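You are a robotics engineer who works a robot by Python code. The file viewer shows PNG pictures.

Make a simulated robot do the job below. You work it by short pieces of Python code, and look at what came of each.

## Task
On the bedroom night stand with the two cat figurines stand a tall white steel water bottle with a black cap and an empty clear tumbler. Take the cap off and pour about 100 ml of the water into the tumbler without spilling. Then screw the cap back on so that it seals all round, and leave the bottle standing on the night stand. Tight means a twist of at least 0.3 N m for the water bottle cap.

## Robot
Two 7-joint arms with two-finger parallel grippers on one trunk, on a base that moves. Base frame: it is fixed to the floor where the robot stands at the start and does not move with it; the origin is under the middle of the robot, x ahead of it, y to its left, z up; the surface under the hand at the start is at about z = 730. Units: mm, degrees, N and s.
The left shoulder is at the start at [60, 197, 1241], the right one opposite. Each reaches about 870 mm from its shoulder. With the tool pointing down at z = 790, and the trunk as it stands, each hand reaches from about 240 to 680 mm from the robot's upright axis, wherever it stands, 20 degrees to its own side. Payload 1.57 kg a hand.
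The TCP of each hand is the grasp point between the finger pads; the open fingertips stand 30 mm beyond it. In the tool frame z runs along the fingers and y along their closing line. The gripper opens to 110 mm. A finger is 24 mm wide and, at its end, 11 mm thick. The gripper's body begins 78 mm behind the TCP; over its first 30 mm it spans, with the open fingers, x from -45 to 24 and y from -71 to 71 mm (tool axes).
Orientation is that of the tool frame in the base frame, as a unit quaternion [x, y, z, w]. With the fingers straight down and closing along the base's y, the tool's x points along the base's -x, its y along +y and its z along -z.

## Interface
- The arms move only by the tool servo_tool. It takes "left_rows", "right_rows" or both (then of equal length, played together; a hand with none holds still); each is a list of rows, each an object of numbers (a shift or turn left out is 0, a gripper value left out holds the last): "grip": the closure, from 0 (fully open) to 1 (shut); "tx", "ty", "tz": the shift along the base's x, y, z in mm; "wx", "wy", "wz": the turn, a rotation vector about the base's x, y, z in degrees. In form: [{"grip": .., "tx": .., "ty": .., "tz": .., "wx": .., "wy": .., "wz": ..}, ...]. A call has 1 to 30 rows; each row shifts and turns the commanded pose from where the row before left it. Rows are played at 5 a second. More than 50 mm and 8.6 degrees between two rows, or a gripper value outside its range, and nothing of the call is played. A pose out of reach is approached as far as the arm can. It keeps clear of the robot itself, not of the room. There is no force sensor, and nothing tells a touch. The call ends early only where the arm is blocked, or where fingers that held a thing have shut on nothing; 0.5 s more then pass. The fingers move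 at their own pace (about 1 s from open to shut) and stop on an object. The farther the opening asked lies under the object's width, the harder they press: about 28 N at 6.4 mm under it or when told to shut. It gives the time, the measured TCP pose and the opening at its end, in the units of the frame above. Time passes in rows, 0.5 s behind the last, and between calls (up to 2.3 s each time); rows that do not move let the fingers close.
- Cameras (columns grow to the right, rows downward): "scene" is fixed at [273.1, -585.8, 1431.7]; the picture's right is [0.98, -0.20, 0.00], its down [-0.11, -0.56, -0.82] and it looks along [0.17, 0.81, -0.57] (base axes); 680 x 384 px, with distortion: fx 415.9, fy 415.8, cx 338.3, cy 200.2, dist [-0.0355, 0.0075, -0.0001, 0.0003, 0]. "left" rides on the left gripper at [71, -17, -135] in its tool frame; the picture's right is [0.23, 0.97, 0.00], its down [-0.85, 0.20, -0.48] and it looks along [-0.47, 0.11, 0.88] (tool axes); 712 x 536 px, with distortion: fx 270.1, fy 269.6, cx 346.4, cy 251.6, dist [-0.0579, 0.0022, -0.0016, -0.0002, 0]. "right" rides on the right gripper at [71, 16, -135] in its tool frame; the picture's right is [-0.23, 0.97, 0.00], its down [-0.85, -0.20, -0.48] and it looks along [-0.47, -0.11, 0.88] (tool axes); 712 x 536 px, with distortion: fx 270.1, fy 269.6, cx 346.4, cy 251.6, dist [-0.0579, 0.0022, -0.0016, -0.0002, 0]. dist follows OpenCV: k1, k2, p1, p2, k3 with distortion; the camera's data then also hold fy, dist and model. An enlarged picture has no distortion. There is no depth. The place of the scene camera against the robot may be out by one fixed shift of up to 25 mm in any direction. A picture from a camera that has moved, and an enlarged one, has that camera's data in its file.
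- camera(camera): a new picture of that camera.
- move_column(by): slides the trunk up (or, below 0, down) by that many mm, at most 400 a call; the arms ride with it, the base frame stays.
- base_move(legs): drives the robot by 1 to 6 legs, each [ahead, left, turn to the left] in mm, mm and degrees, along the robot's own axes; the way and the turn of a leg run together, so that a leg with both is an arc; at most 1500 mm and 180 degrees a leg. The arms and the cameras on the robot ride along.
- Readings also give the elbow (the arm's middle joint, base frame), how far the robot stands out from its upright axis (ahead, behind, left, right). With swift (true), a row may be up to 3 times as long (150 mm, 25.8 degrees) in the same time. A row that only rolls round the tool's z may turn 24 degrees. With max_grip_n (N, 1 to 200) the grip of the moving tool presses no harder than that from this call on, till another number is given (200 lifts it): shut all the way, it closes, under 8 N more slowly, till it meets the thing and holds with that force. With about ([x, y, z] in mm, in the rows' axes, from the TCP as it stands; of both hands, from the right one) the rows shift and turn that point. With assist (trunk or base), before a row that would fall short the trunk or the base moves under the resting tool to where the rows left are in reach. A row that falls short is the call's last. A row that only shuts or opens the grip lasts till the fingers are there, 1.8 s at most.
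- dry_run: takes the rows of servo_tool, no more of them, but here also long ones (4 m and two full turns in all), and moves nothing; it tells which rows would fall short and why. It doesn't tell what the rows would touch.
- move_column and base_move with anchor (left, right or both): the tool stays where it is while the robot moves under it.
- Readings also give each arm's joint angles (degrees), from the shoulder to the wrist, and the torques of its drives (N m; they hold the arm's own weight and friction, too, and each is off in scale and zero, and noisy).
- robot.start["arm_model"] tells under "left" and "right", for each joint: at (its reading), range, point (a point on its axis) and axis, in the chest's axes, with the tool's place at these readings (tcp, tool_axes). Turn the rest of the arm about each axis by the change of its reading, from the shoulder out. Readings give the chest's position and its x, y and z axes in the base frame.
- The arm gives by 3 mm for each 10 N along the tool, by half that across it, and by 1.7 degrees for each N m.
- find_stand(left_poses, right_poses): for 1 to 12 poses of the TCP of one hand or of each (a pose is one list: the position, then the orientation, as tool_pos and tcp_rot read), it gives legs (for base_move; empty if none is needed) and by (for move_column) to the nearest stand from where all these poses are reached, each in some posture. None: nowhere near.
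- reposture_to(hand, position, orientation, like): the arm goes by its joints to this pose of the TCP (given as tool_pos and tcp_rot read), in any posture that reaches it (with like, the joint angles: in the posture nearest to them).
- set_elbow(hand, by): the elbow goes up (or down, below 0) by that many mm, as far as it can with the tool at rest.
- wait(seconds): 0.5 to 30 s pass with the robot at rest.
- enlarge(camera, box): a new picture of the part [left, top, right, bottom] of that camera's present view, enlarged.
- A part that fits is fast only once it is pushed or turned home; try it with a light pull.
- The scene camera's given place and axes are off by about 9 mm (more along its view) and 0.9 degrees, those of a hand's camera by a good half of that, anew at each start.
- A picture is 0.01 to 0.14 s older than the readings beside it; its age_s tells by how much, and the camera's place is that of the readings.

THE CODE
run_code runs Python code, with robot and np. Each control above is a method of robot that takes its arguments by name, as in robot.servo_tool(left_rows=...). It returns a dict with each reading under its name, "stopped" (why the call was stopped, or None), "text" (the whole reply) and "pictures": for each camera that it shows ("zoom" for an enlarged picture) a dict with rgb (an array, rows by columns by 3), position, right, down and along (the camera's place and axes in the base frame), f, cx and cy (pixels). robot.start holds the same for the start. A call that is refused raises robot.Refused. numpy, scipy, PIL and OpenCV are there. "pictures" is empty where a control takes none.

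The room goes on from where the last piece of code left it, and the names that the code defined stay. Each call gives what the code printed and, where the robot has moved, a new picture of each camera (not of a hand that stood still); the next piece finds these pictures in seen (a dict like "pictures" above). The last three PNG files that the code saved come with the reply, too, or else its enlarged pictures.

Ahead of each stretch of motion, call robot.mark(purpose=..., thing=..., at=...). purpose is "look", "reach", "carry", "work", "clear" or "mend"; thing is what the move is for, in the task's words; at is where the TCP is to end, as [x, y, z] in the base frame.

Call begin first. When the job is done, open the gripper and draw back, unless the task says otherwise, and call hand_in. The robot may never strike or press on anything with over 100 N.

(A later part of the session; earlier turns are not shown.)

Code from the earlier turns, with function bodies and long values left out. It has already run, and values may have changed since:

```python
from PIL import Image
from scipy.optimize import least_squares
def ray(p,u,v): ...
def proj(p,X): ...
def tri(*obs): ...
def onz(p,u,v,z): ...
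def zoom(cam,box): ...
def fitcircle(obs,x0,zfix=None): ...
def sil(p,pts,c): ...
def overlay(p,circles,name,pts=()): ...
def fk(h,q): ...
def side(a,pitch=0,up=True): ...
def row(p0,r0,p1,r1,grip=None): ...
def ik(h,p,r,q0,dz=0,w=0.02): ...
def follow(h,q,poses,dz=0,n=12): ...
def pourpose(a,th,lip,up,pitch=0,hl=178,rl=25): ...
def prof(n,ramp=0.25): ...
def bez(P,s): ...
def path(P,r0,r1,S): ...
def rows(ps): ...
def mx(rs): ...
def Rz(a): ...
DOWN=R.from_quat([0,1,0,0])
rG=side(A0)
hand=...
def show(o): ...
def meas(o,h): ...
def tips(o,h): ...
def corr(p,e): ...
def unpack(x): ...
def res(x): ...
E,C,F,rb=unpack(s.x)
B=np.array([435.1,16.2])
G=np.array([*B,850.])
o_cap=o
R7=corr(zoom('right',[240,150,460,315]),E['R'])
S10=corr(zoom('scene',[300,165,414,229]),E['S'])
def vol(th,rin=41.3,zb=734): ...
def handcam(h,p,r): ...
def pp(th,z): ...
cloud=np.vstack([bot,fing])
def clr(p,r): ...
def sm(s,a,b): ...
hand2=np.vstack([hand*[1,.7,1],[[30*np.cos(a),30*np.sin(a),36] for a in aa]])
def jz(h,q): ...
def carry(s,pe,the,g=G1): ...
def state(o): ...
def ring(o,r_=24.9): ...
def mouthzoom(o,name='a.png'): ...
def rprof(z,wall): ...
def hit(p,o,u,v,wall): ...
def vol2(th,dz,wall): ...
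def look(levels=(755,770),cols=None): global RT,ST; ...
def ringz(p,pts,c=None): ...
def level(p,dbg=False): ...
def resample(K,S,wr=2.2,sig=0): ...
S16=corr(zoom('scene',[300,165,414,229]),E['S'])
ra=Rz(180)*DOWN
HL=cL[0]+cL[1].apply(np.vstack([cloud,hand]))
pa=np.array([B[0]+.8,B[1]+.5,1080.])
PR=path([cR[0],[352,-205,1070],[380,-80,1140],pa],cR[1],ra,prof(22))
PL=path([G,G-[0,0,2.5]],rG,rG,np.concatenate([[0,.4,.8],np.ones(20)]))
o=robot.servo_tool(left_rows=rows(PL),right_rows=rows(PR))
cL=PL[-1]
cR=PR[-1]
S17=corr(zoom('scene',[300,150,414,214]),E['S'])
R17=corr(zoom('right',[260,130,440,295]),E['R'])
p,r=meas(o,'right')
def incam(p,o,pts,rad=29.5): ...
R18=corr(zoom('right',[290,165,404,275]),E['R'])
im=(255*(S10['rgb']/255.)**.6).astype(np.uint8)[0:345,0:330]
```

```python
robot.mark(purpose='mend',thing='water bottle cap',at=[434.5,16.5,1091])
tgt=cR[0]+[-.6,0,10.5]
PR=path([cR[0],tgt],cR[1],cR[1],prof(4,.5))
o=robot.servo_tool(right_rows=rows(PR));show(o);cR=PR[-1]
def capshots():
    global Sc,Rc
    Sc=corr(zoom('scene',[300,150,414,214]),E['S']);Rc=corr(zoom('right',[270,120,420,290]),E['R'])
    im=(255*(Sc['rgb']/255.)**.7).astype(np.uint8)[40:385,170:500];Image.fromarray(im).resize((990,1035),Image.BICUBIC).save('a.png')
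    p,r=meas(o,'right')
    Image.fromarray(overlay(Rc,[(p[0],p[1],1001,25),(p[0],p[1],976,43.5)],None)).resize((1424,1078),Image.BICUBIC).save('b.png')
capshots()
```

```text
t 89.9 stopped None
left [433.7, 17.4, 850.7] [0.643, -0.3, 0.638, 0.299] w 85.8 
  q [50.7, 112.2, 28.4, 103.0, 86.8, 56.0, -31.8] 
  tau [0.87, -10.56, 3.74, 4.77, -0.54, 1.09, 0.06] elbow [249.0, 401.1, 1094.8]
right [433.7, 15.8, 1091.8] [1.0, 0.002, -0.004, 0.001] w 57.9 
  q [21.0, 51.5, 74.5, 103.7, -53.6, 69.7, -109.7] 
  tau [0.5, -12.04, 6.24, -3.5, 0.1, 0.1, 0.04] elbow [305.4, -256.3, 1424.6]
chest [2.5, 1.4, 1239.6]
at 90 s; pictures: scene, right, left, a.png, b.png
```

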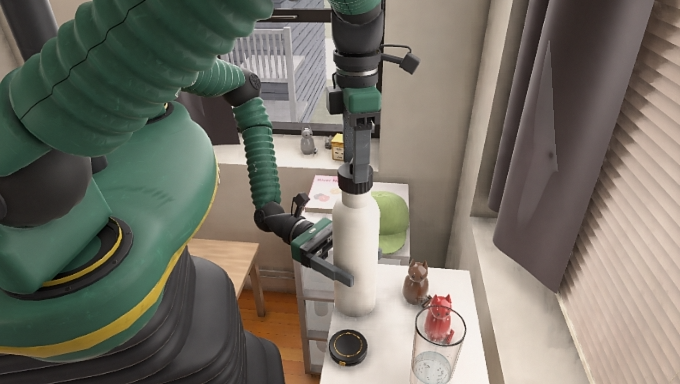

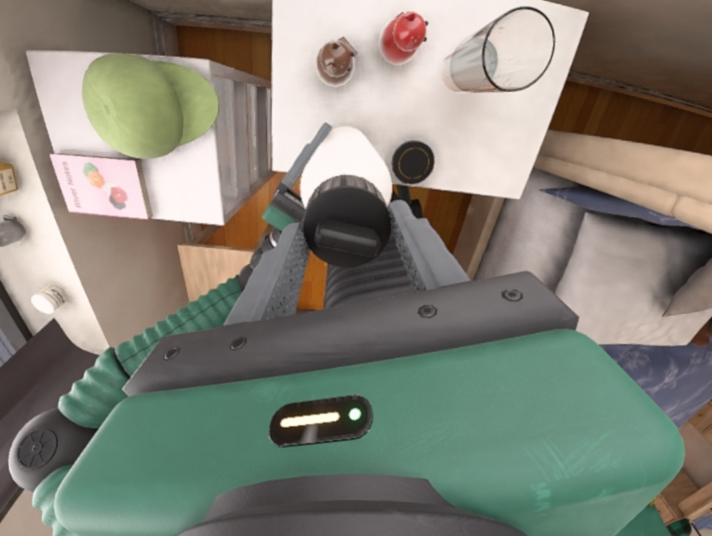

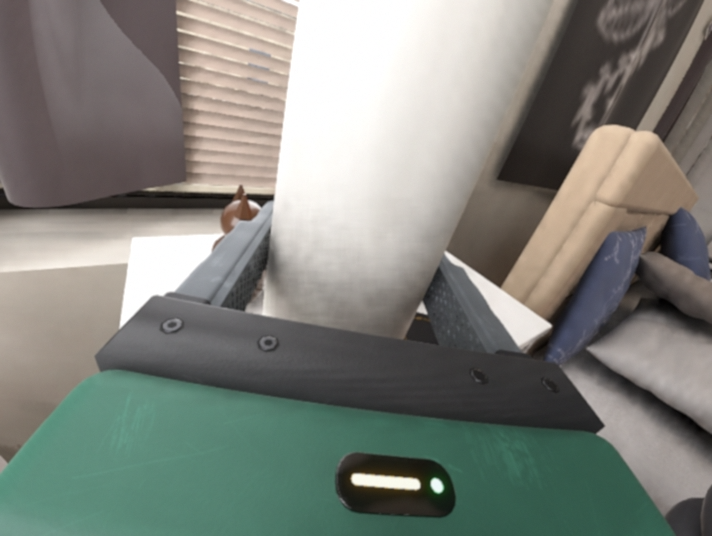

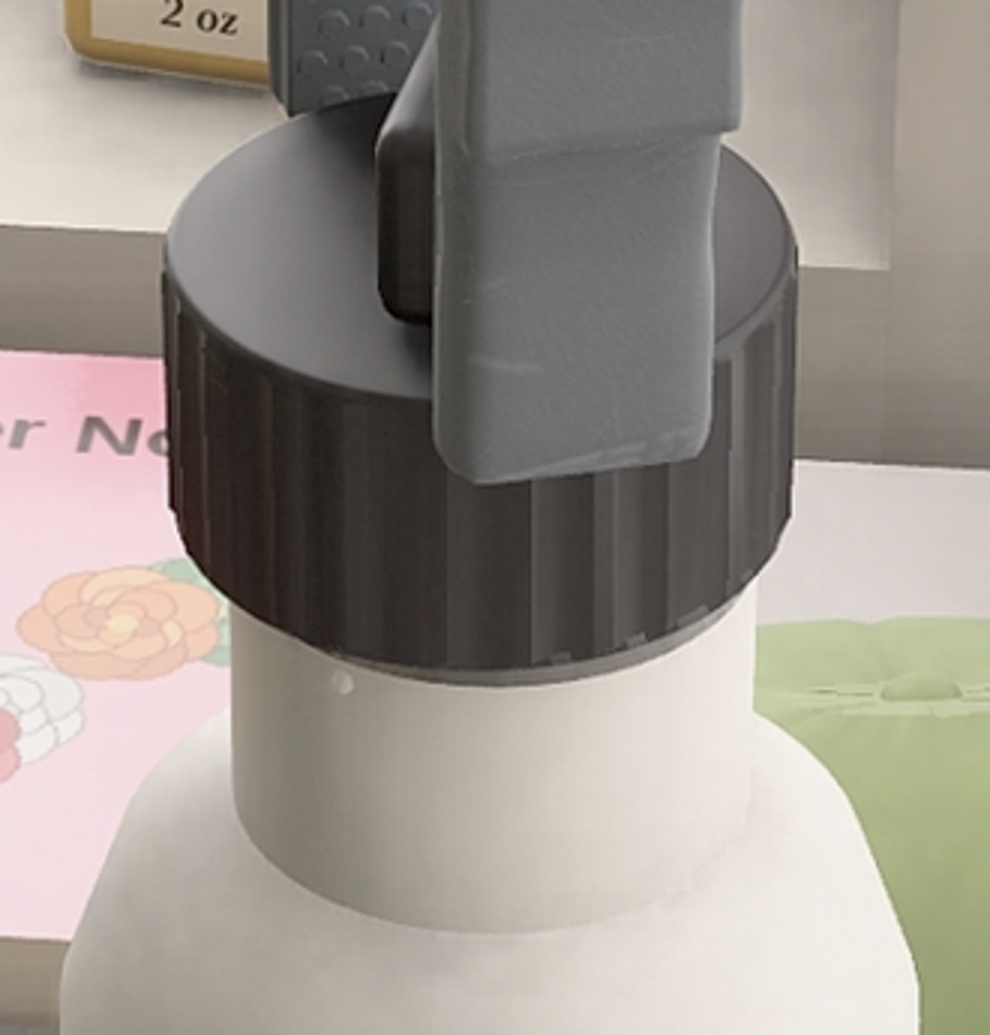

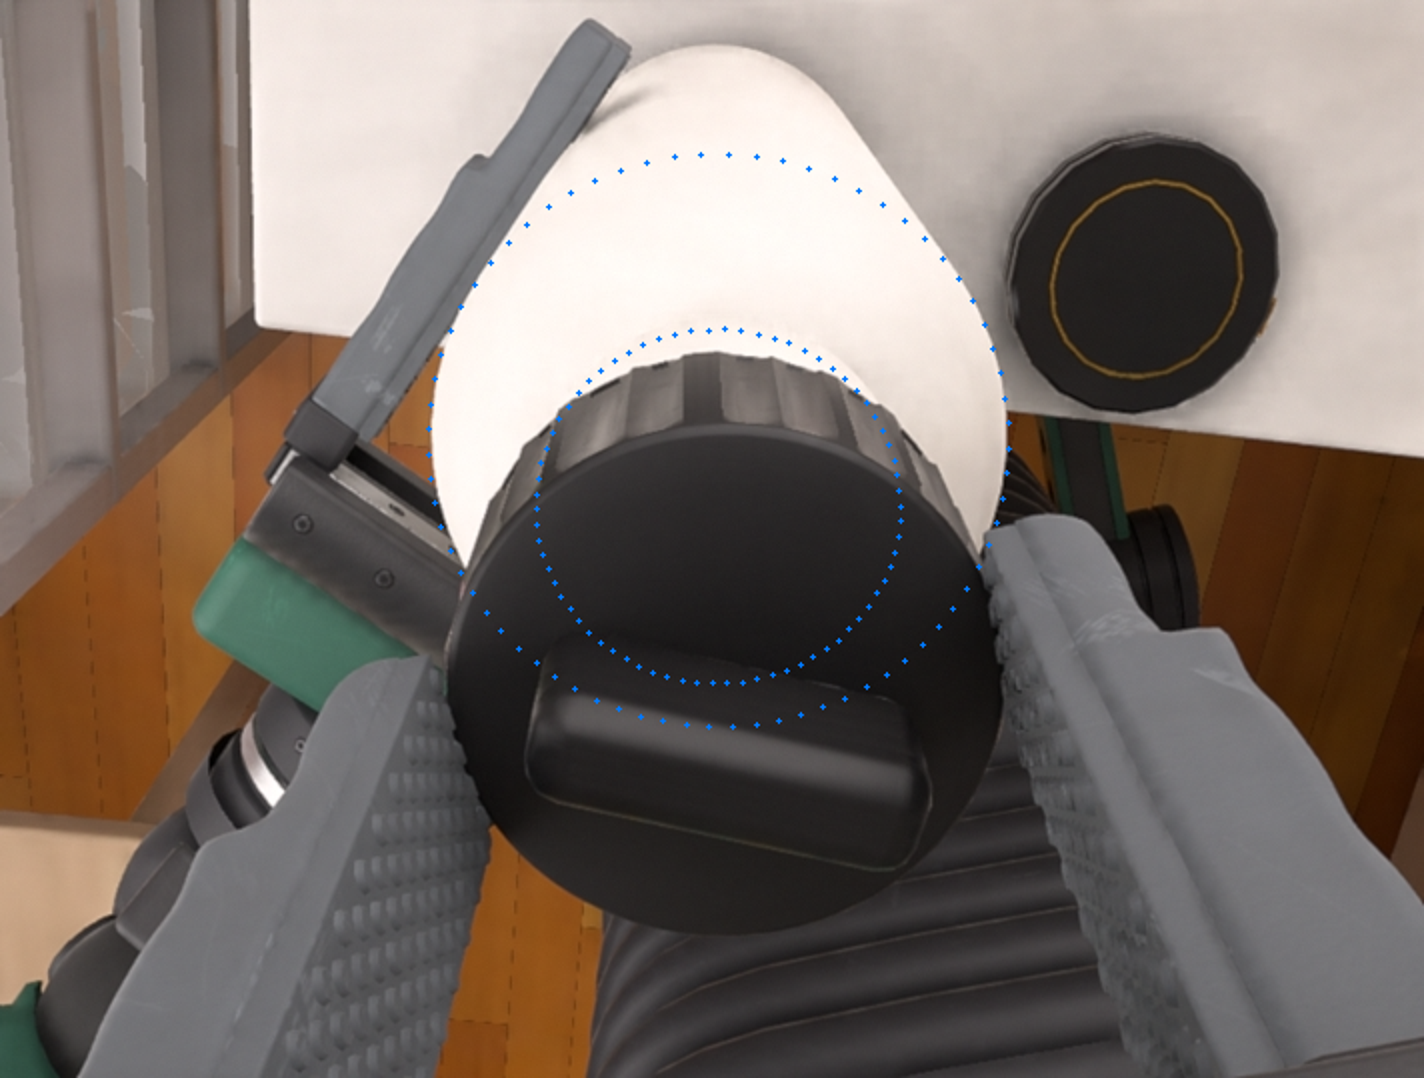

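```python
robot.mark(purpose='carry',thing='water bottle cap',at=[435,16,1063])
tgt=cR[0]+[1.0,-.2,-12]
PR=path([cR[0],cR[0]+[1.3,-.2,-1],cR[0]+[1.1,-.2,-5],tgt],cR[1],cR[1],prof(6,.3))
o=robot.servo_tool(right_rows=rows(PR));show(o);cR=PR[-1]
lag=o['right_tool_pos'][2]-cR[0][2];print('lag',lag)
if lag<3:
    PR=path([cR[0],cR[0]+[0,0,-16]],cR[1],cR[1],prof(7,.3))
    o=robot.servo_tool(right_rows=rows(PR));show(o);cR=PR[-1]
    print('lag',o['right_tool_pos'][2]-cR[0][2])
capshots()
```

```text
t 91.4 stopped None
left [433.8, 17.5, 850.8] [0.644, -0.299, 0.638, 0.299] w 85.8 
  q [50.7, 112.2, 28.4, 103.0, 86.9, 56.0, -31.7] 
  tau [0.22, -10.26, 3.33, 4.5, -0.71, 1.13, 0.16] elbow [249.0, 401.1, 1094.8]
right [432.6, 15.5, 1077.4] [1.0, 0.0, -0.005, 0.002] w 57.9 
  q [20.4, 52.7, 72.9, 104.0, -54.6, 68.4, -109.4] 
  tau [0.64, -12.63, 5.67, -4.2, -0.53, -0.15, 0.14] elbow [308.7, -256.3, 1416.4]
chest [2.4, 1.6, 1239.5]
lag -1.099999999999909
t 92.9 stopped None
left [433.7, 17.5, 850.7] [0.643, -0.299, 0.639, 0.298] w 85.8 
  q [50.7, 112.3, 28.4, 102.8, 86.7, 56.1, -31.6] 
  tau [0.33, -10.7, 3.58, 5.62, -0.7, 1.01, -0.02] elbow [249.0, 401.1, 1094.8]
right [434.0, 15.3, 1065.1] [1.0, 0.001, -0.004, 0.002] w 57.9 
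  q [19.6, 53.6, 71.4, 104.6, -55.9, 66.8, -108.7] 
  tau [0.07, -10.43, 4.63, -3.72, -0.26, -0.32, 0.06] elbow [315.0, -252.6, 1418.0]
chest [2.0, 1.5, 1239.7]
lag 2.599999999999909
at 93 s; pictures: scene, right, left, a.png, b.png
```

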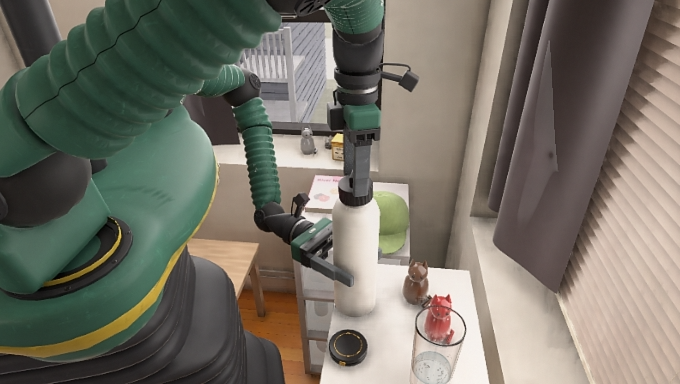

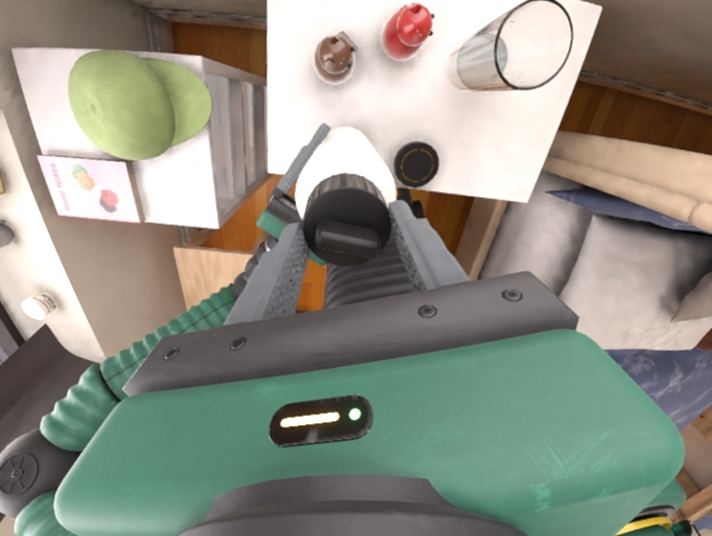

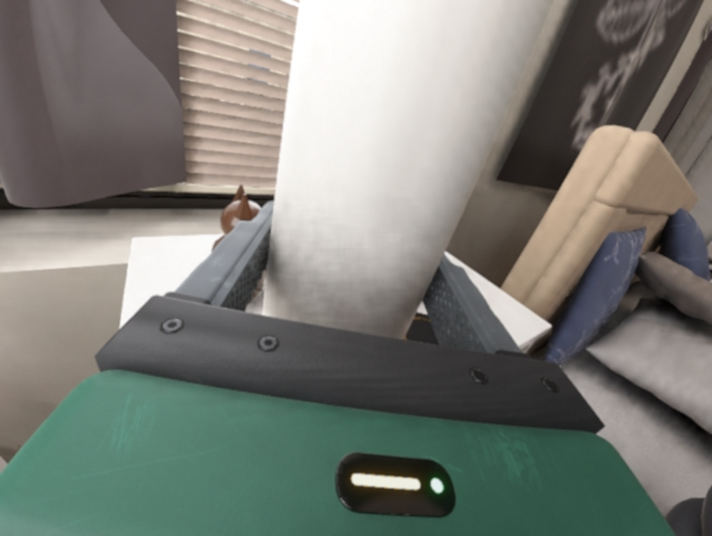

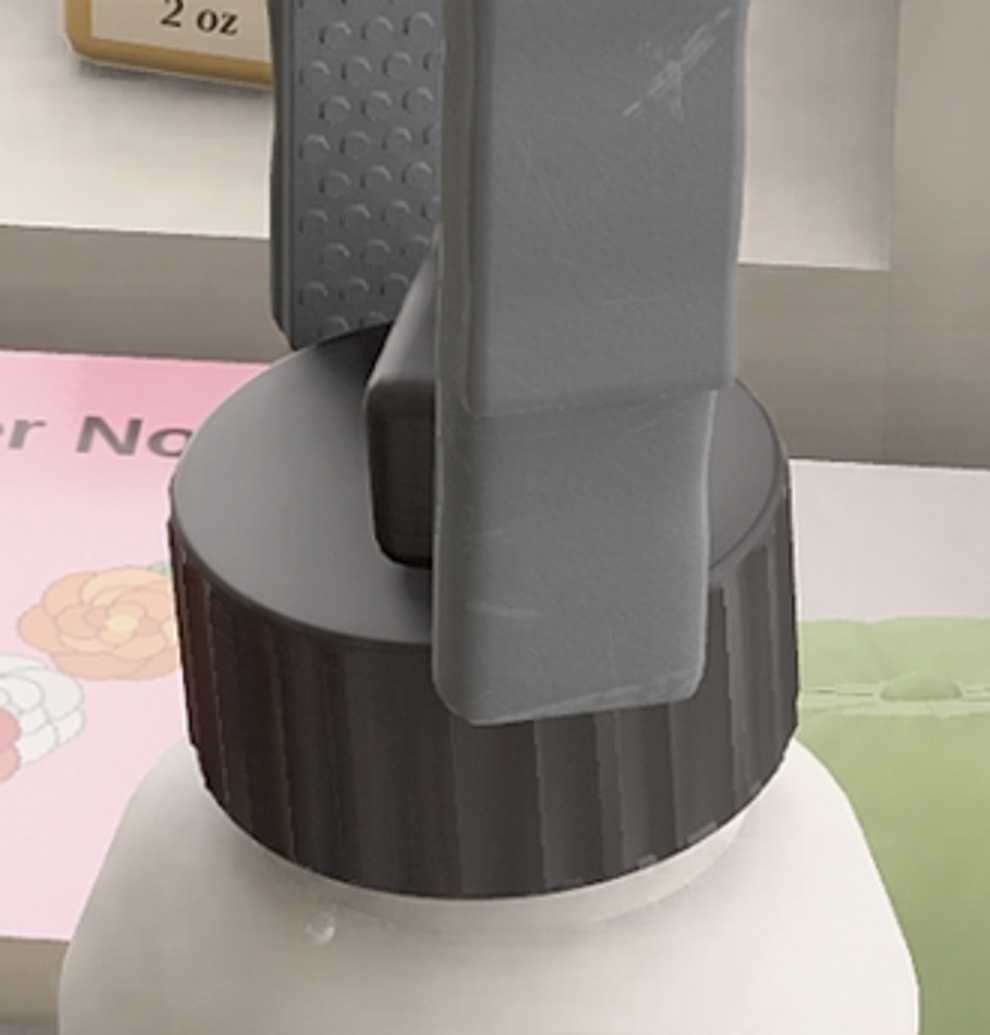

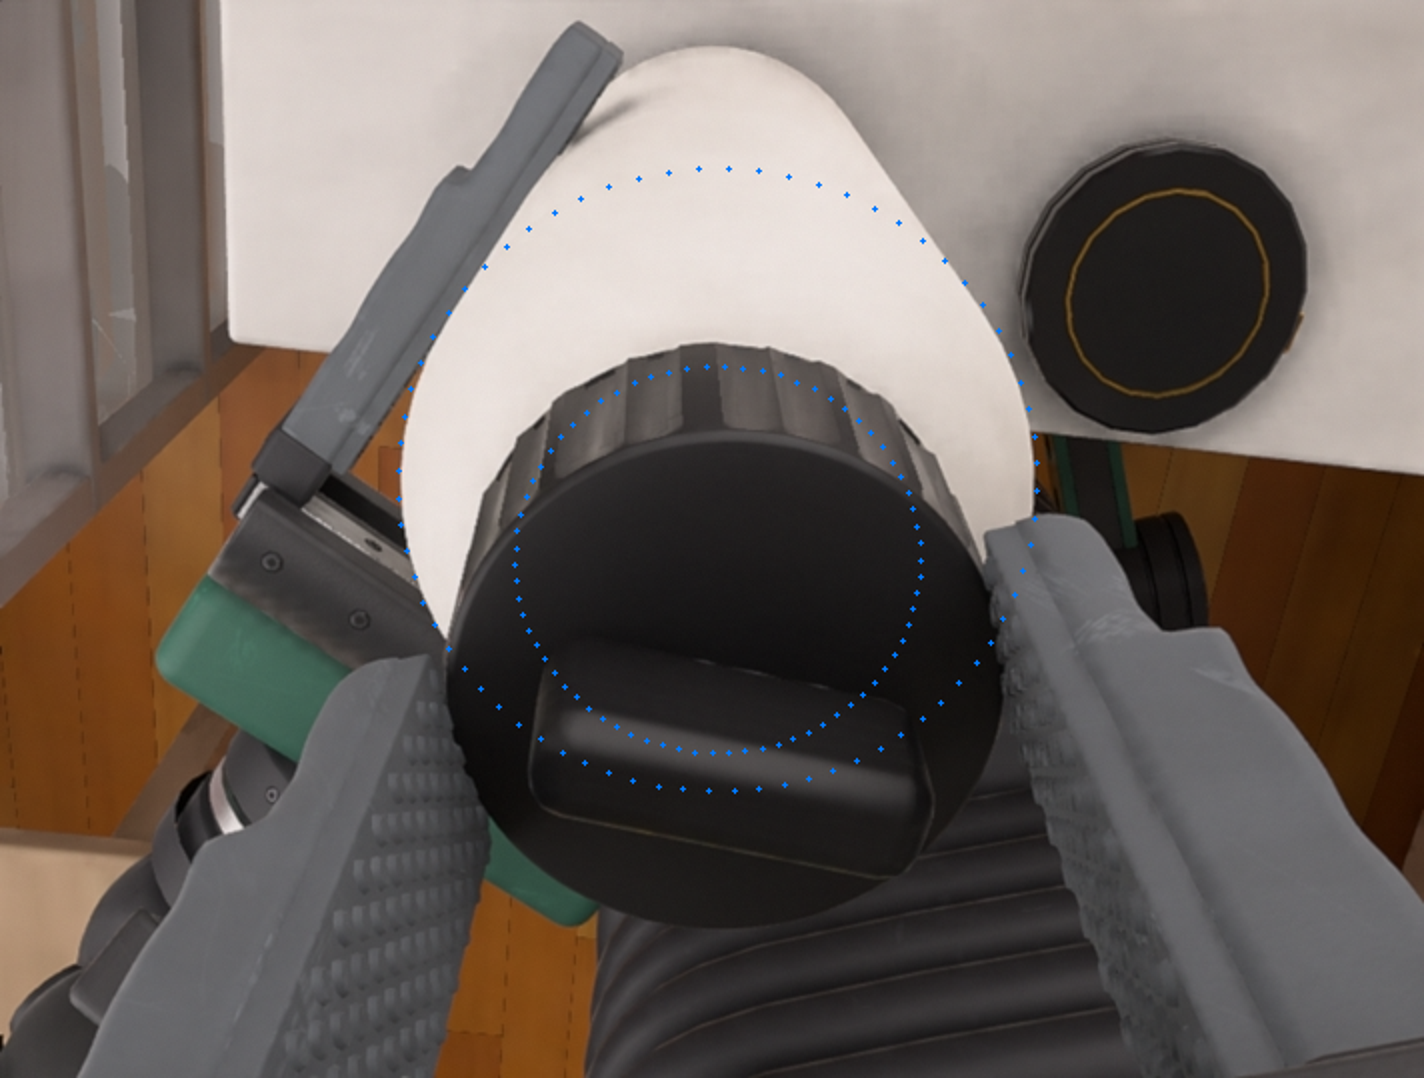

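```python
robot.mark(purpose='mend',thing='water bottle cap',at=[435,16,1042])
tgt=np.array([436.0,16.7,1041.5])
PR=path([cR[0],tgt],cR[1],Rz(40)*cR[1],prof(7,.4))
rr=[{'grip':0.32}]+rows(PR);print(mx(rr))
o=robot.servo_tool(right_rows=rr) if mx(rr)[1]<8.6 else None
if o is None:
    PR=path([cR[0],tgt],cR[1],Rz(40)*cR[1],prof(8,.4));o=robot.servo_tool(right_rows=[{'grip':0.32}]+rows(PR))
show(o);cR=PR[-1]
capshots()
```

```text
(np.float64(4.2), np.float64(8.0))
t 95.1 stopped None
left [433.6, 17.6, 850.7] [0.643, -0.299, 0.639, 0.298] w 85.8 
  q [50.7, 112.4, 28.3, 102.7, 86.7, 56.2, -31.6] 
  tau [0.52, -10.85, 3.67, 5.12, -0.52, 0.93, 0.11] elbow [249.0, 401.1, 1094.8]
right [433.6, 14.9, 1042.8] [0.939, 0.343, 0.0, 0.0] w 75.2 
  q [21.0, 61.1, 74.9, 106.1, -64.8, 69.3, -143.7] 
  tau [-0.48, -12.79, 6.73, -2.4, 0.07, -0.06, 0.15] elbow [328.2, -264.5, 1382.5]
chest [2.8, 0.8, 1241.2]
at 95 s; pictures: scene, right, left, a.png, b.png
```

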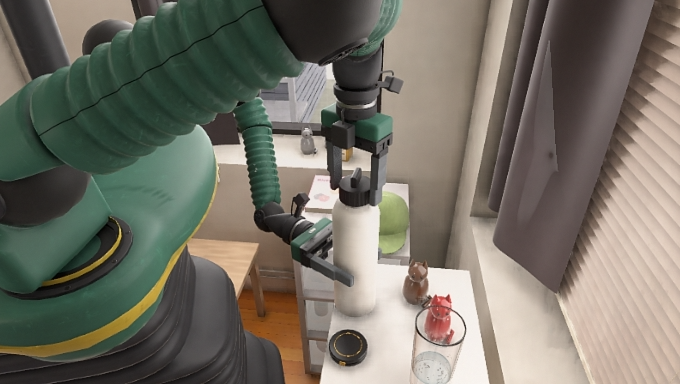

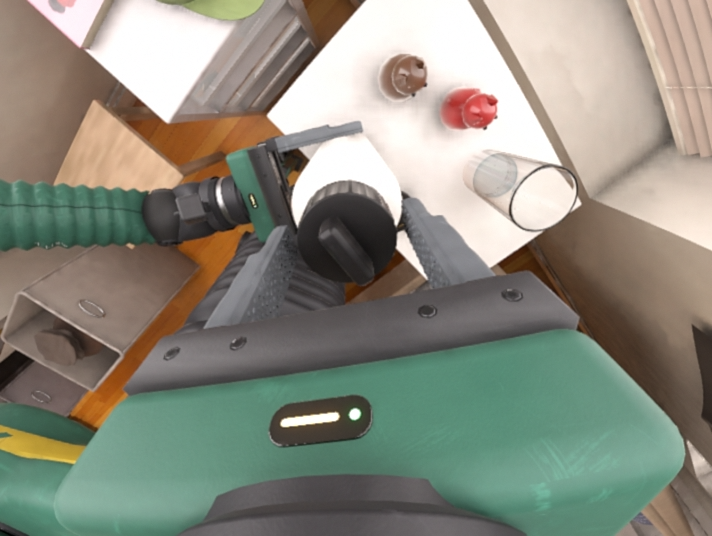

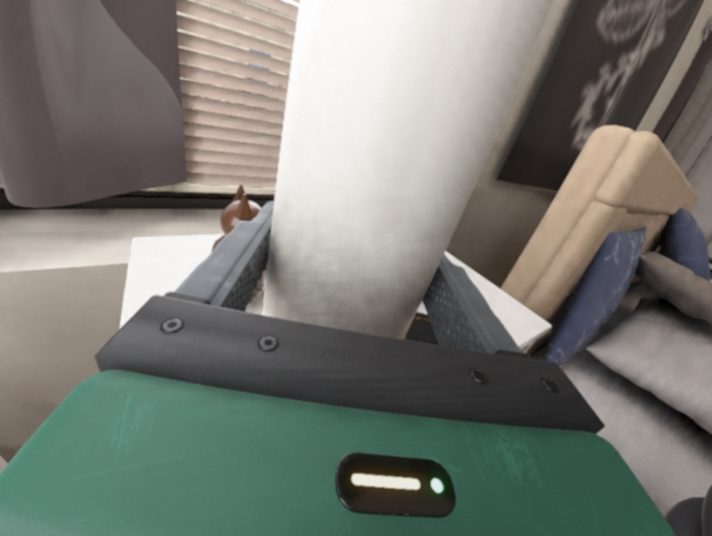

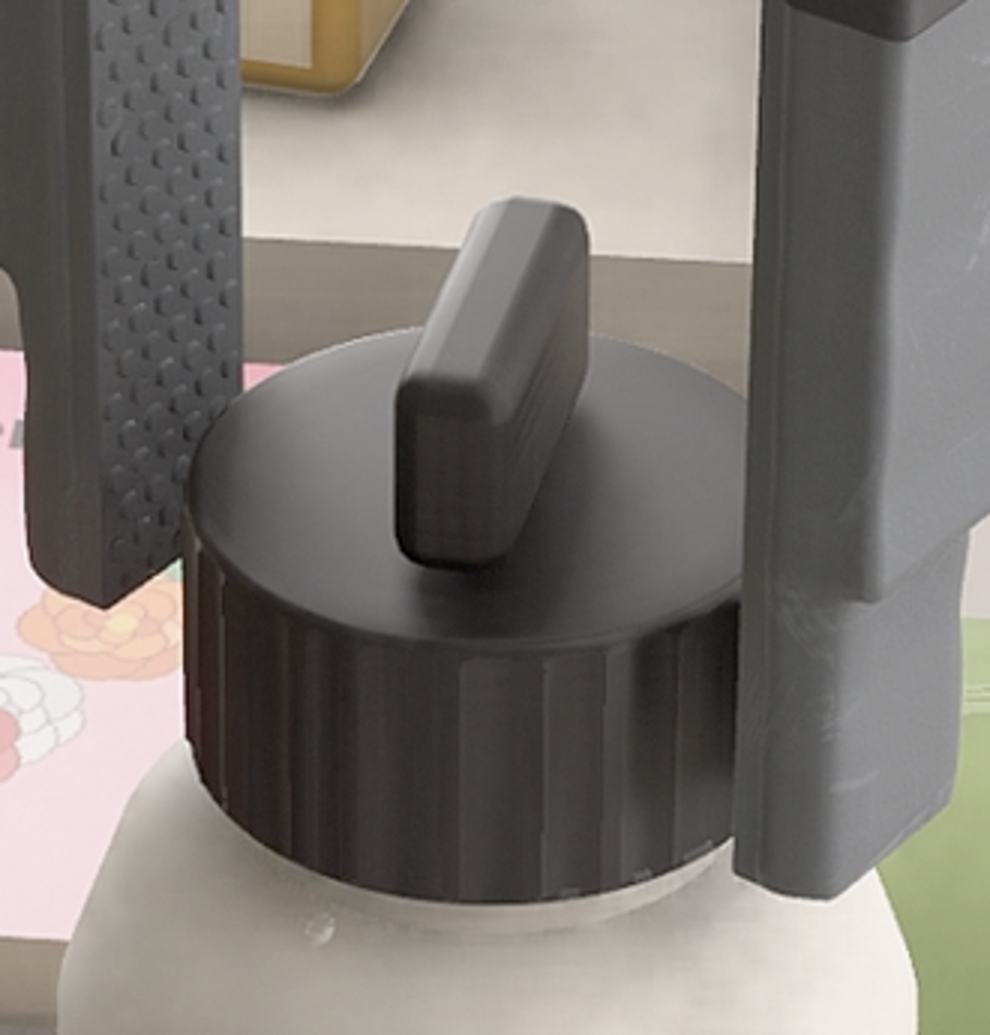

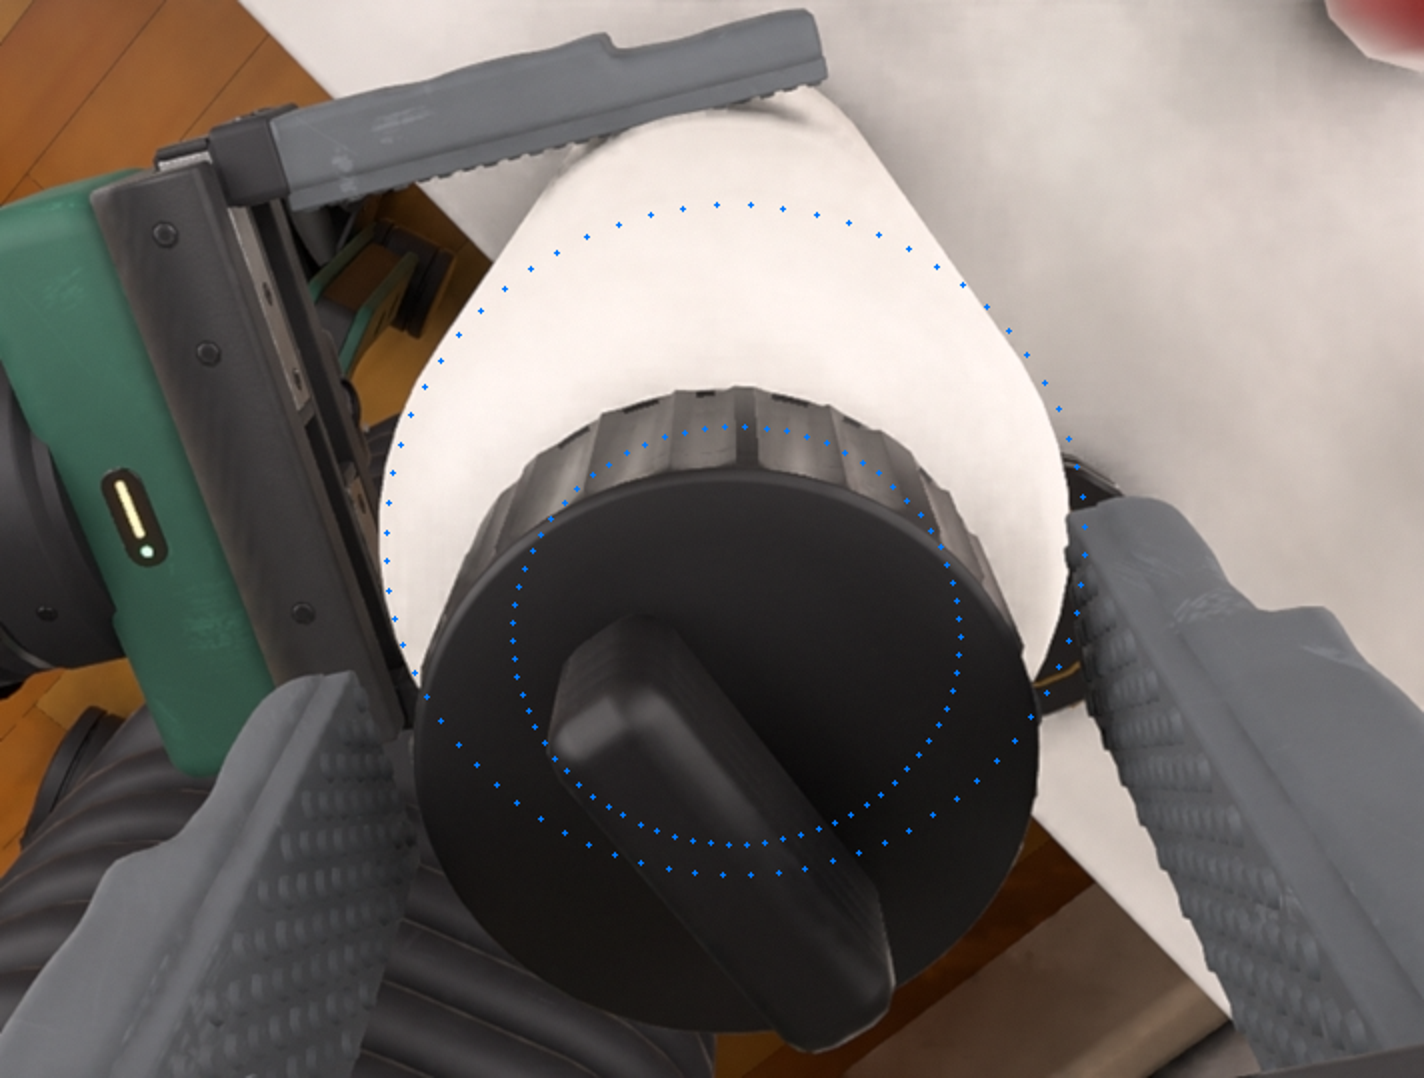

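```python
robot.mark(purpose='work',thing='water bottle cap',at=[435,16,1039])
S=prof(24,.2)
rr=[dict(tx=-.4,ty=.6,grip=0.42),dict(grip=1.0)]+[dict(wz=float(-270*d),tz=float(-3.6*d)) for d in np.diff(S)]
print(mx(rr),robot.dry_run(right_rows=rr+[dict(wz=-20)]*4)['text'])
o=robot.servo_tool(right_rows=rr);show(o)
cR=(cR[0]+[-.4,.6,-3.6],Rz(-270)*cR[1]);turned=270
def twist():print('turned',turned,'lag deg',(meas(o,'right')[1]*cR[1].inv()).as_rotvec(degrees=True).round(2),'tau7',o['right_joint torques'][6],'z',o['right_tool_pos'][2],'left',(meas(o,'left')[1]*cL[1].inv()).as_rotvec(degrees=True).round(2),o['left_joint torques'])
twist();capshots()
```

```text
(np.float64(0.7), np.float64(13.1)) every row is in reach
t 101.1 stopped None
left [431.0, 16.4, 851.8] [0.64, -0.305, 0.637, 0.304] w 85.3 
  q [50.2, 112.0, 28.1, 102.4, 85.9, 56.3, -30.6] 
  tau [2.03, -11.53, 4.63, 3.35, 0.2, 1.59, 0.29] elbow [249.5, 399.6, 1095.0]
right [431.9, 15.8, 1040.4] [0.413, 0.911, -0.001, 0.004] w 59.0 
  q [-12.5, 33.0, 22.1, 106.3, -17.9, 43.8, 93.1] 
  tau [-0.56, -12.94, 2.27, -4.37, 0.91, -0.13, 0.61] elbow [248.6, -141.6, 1484.5]
chest [2.1, 1.2, 1241.4]
turned 270 lag deg [-0.3  -0.37  1.23] tau7 0.61 z 1040.4 left [ 0.18  0.19 -0.99] [2.03, -11.53, 4.63, 3.35, 0.2, 1.59, 0.29]
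at 101 s; pictures: scene, right, left, a.png, b.png
```

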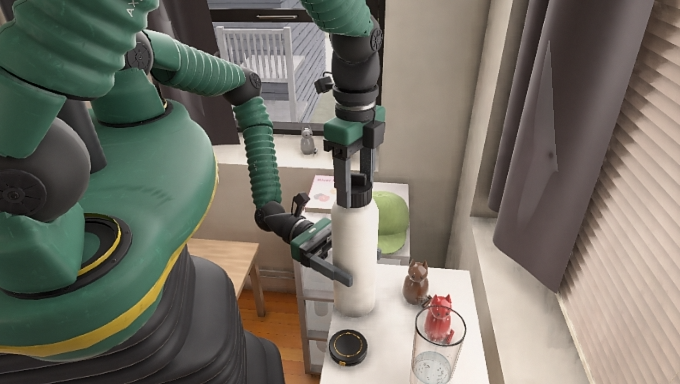

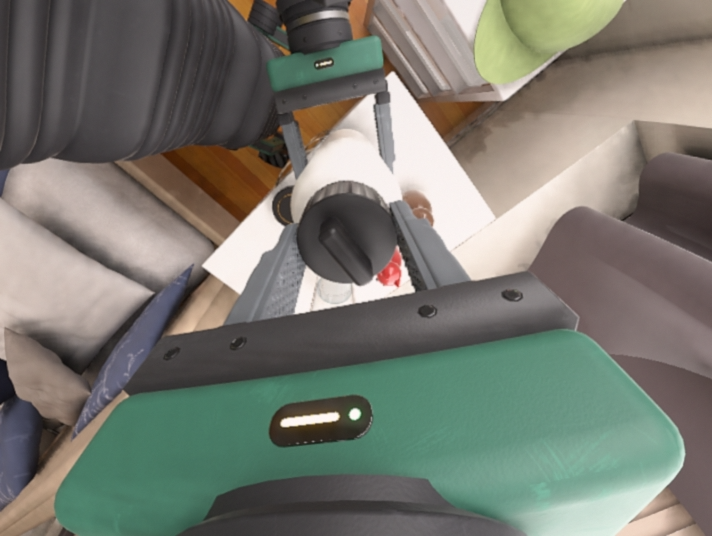

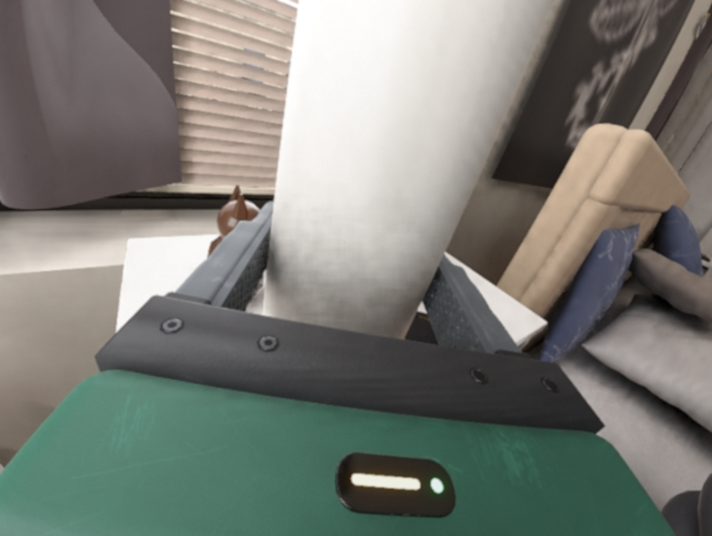

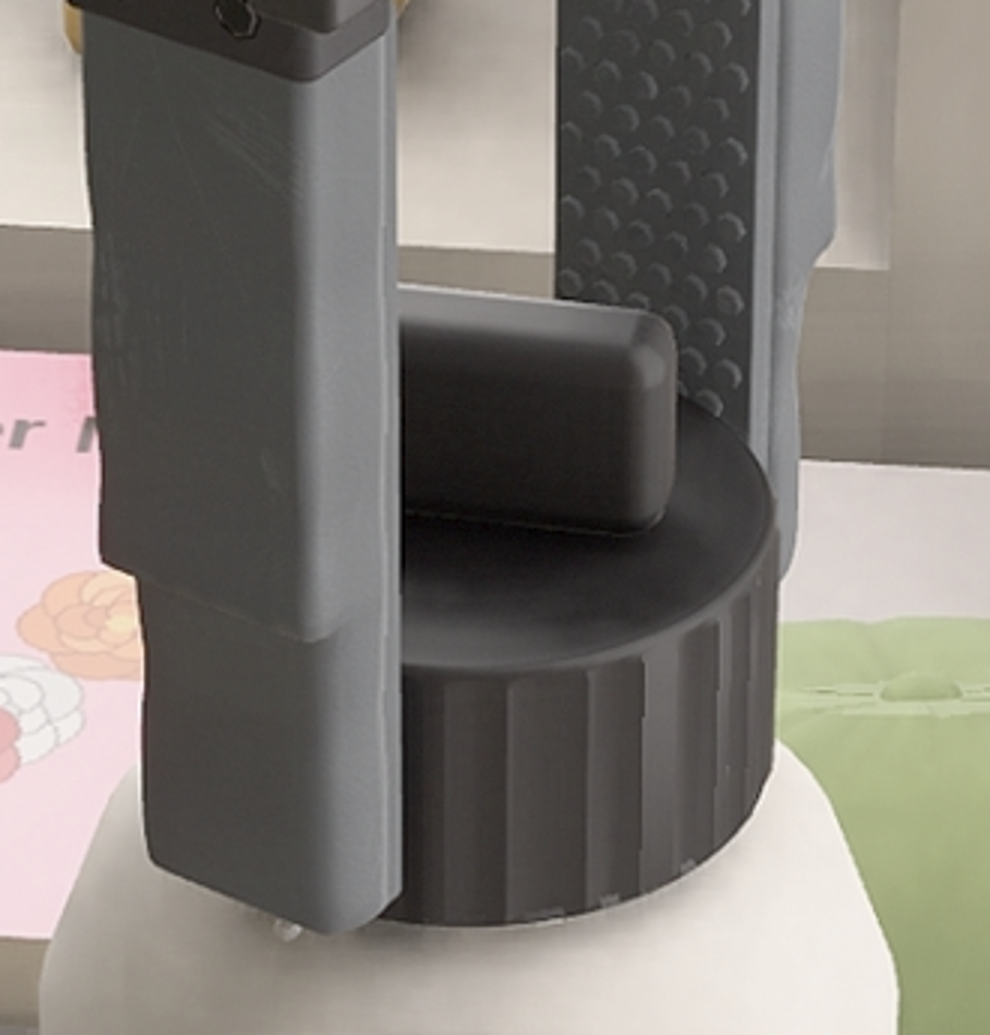

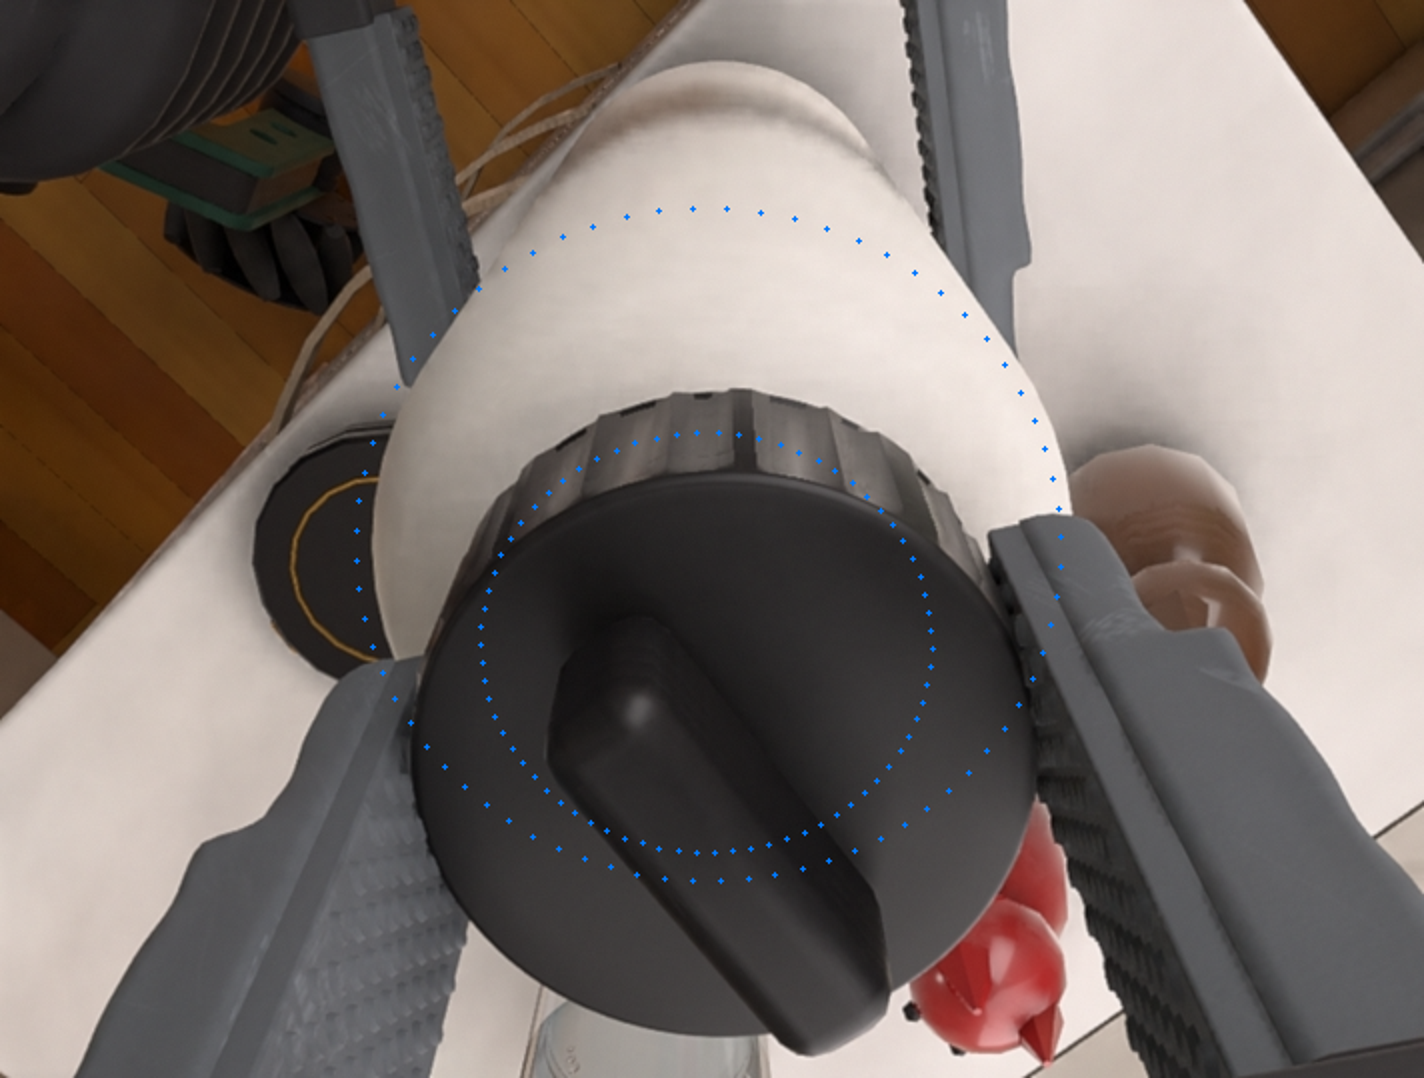

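```python
o=robot.servo_tool(right_rows=[dict(wz=-1.5),dict(wz=-2),dict(wz=-1.5)]);show(o)
cR=(cR[0],Rz(-5)*cR[1]);turned+=5
twist();capshots()
```

```text
t 101.9 stopped None
left [430.8, 16.3, 851.7] [0.64, -0.305, 0.636, 0.303] w 85.2 
  q [50.3, 111.9, 28.1, 102.5, 86.0, 56.2, -30.8] 
  tau [2.07, -12.36, 5.14, 2.87, 0.3, 1.49, 0.4] elbow [249.2, 396.2, 1097.7]
right [432.1, 15.3, 1040.2] [0.453, 0.891, -0.002, 0.002] w 59.0 
  q [-13.3, 32.9, 20.8, 106.3, -16.7, 43.7, 97.0] 
  tau [0.16, -12.68, 2.42, -3.58, 1.01, 0.07, 0.67] elbow [248.6, -139.2, 1484.6]
chest [2.4, 1.1, 1241.4]
turned 275 lag deg [-0.31 -0.1   1.1 ] tau7 0.67 z 1040.2 left [ 0.28  0.23 -0.95] [2.07, -12.36, 5.14, 2.87, 0.3, 1.49, 0.4]
at 102 s; pictures: scene, right, left, a.png, b.png
```

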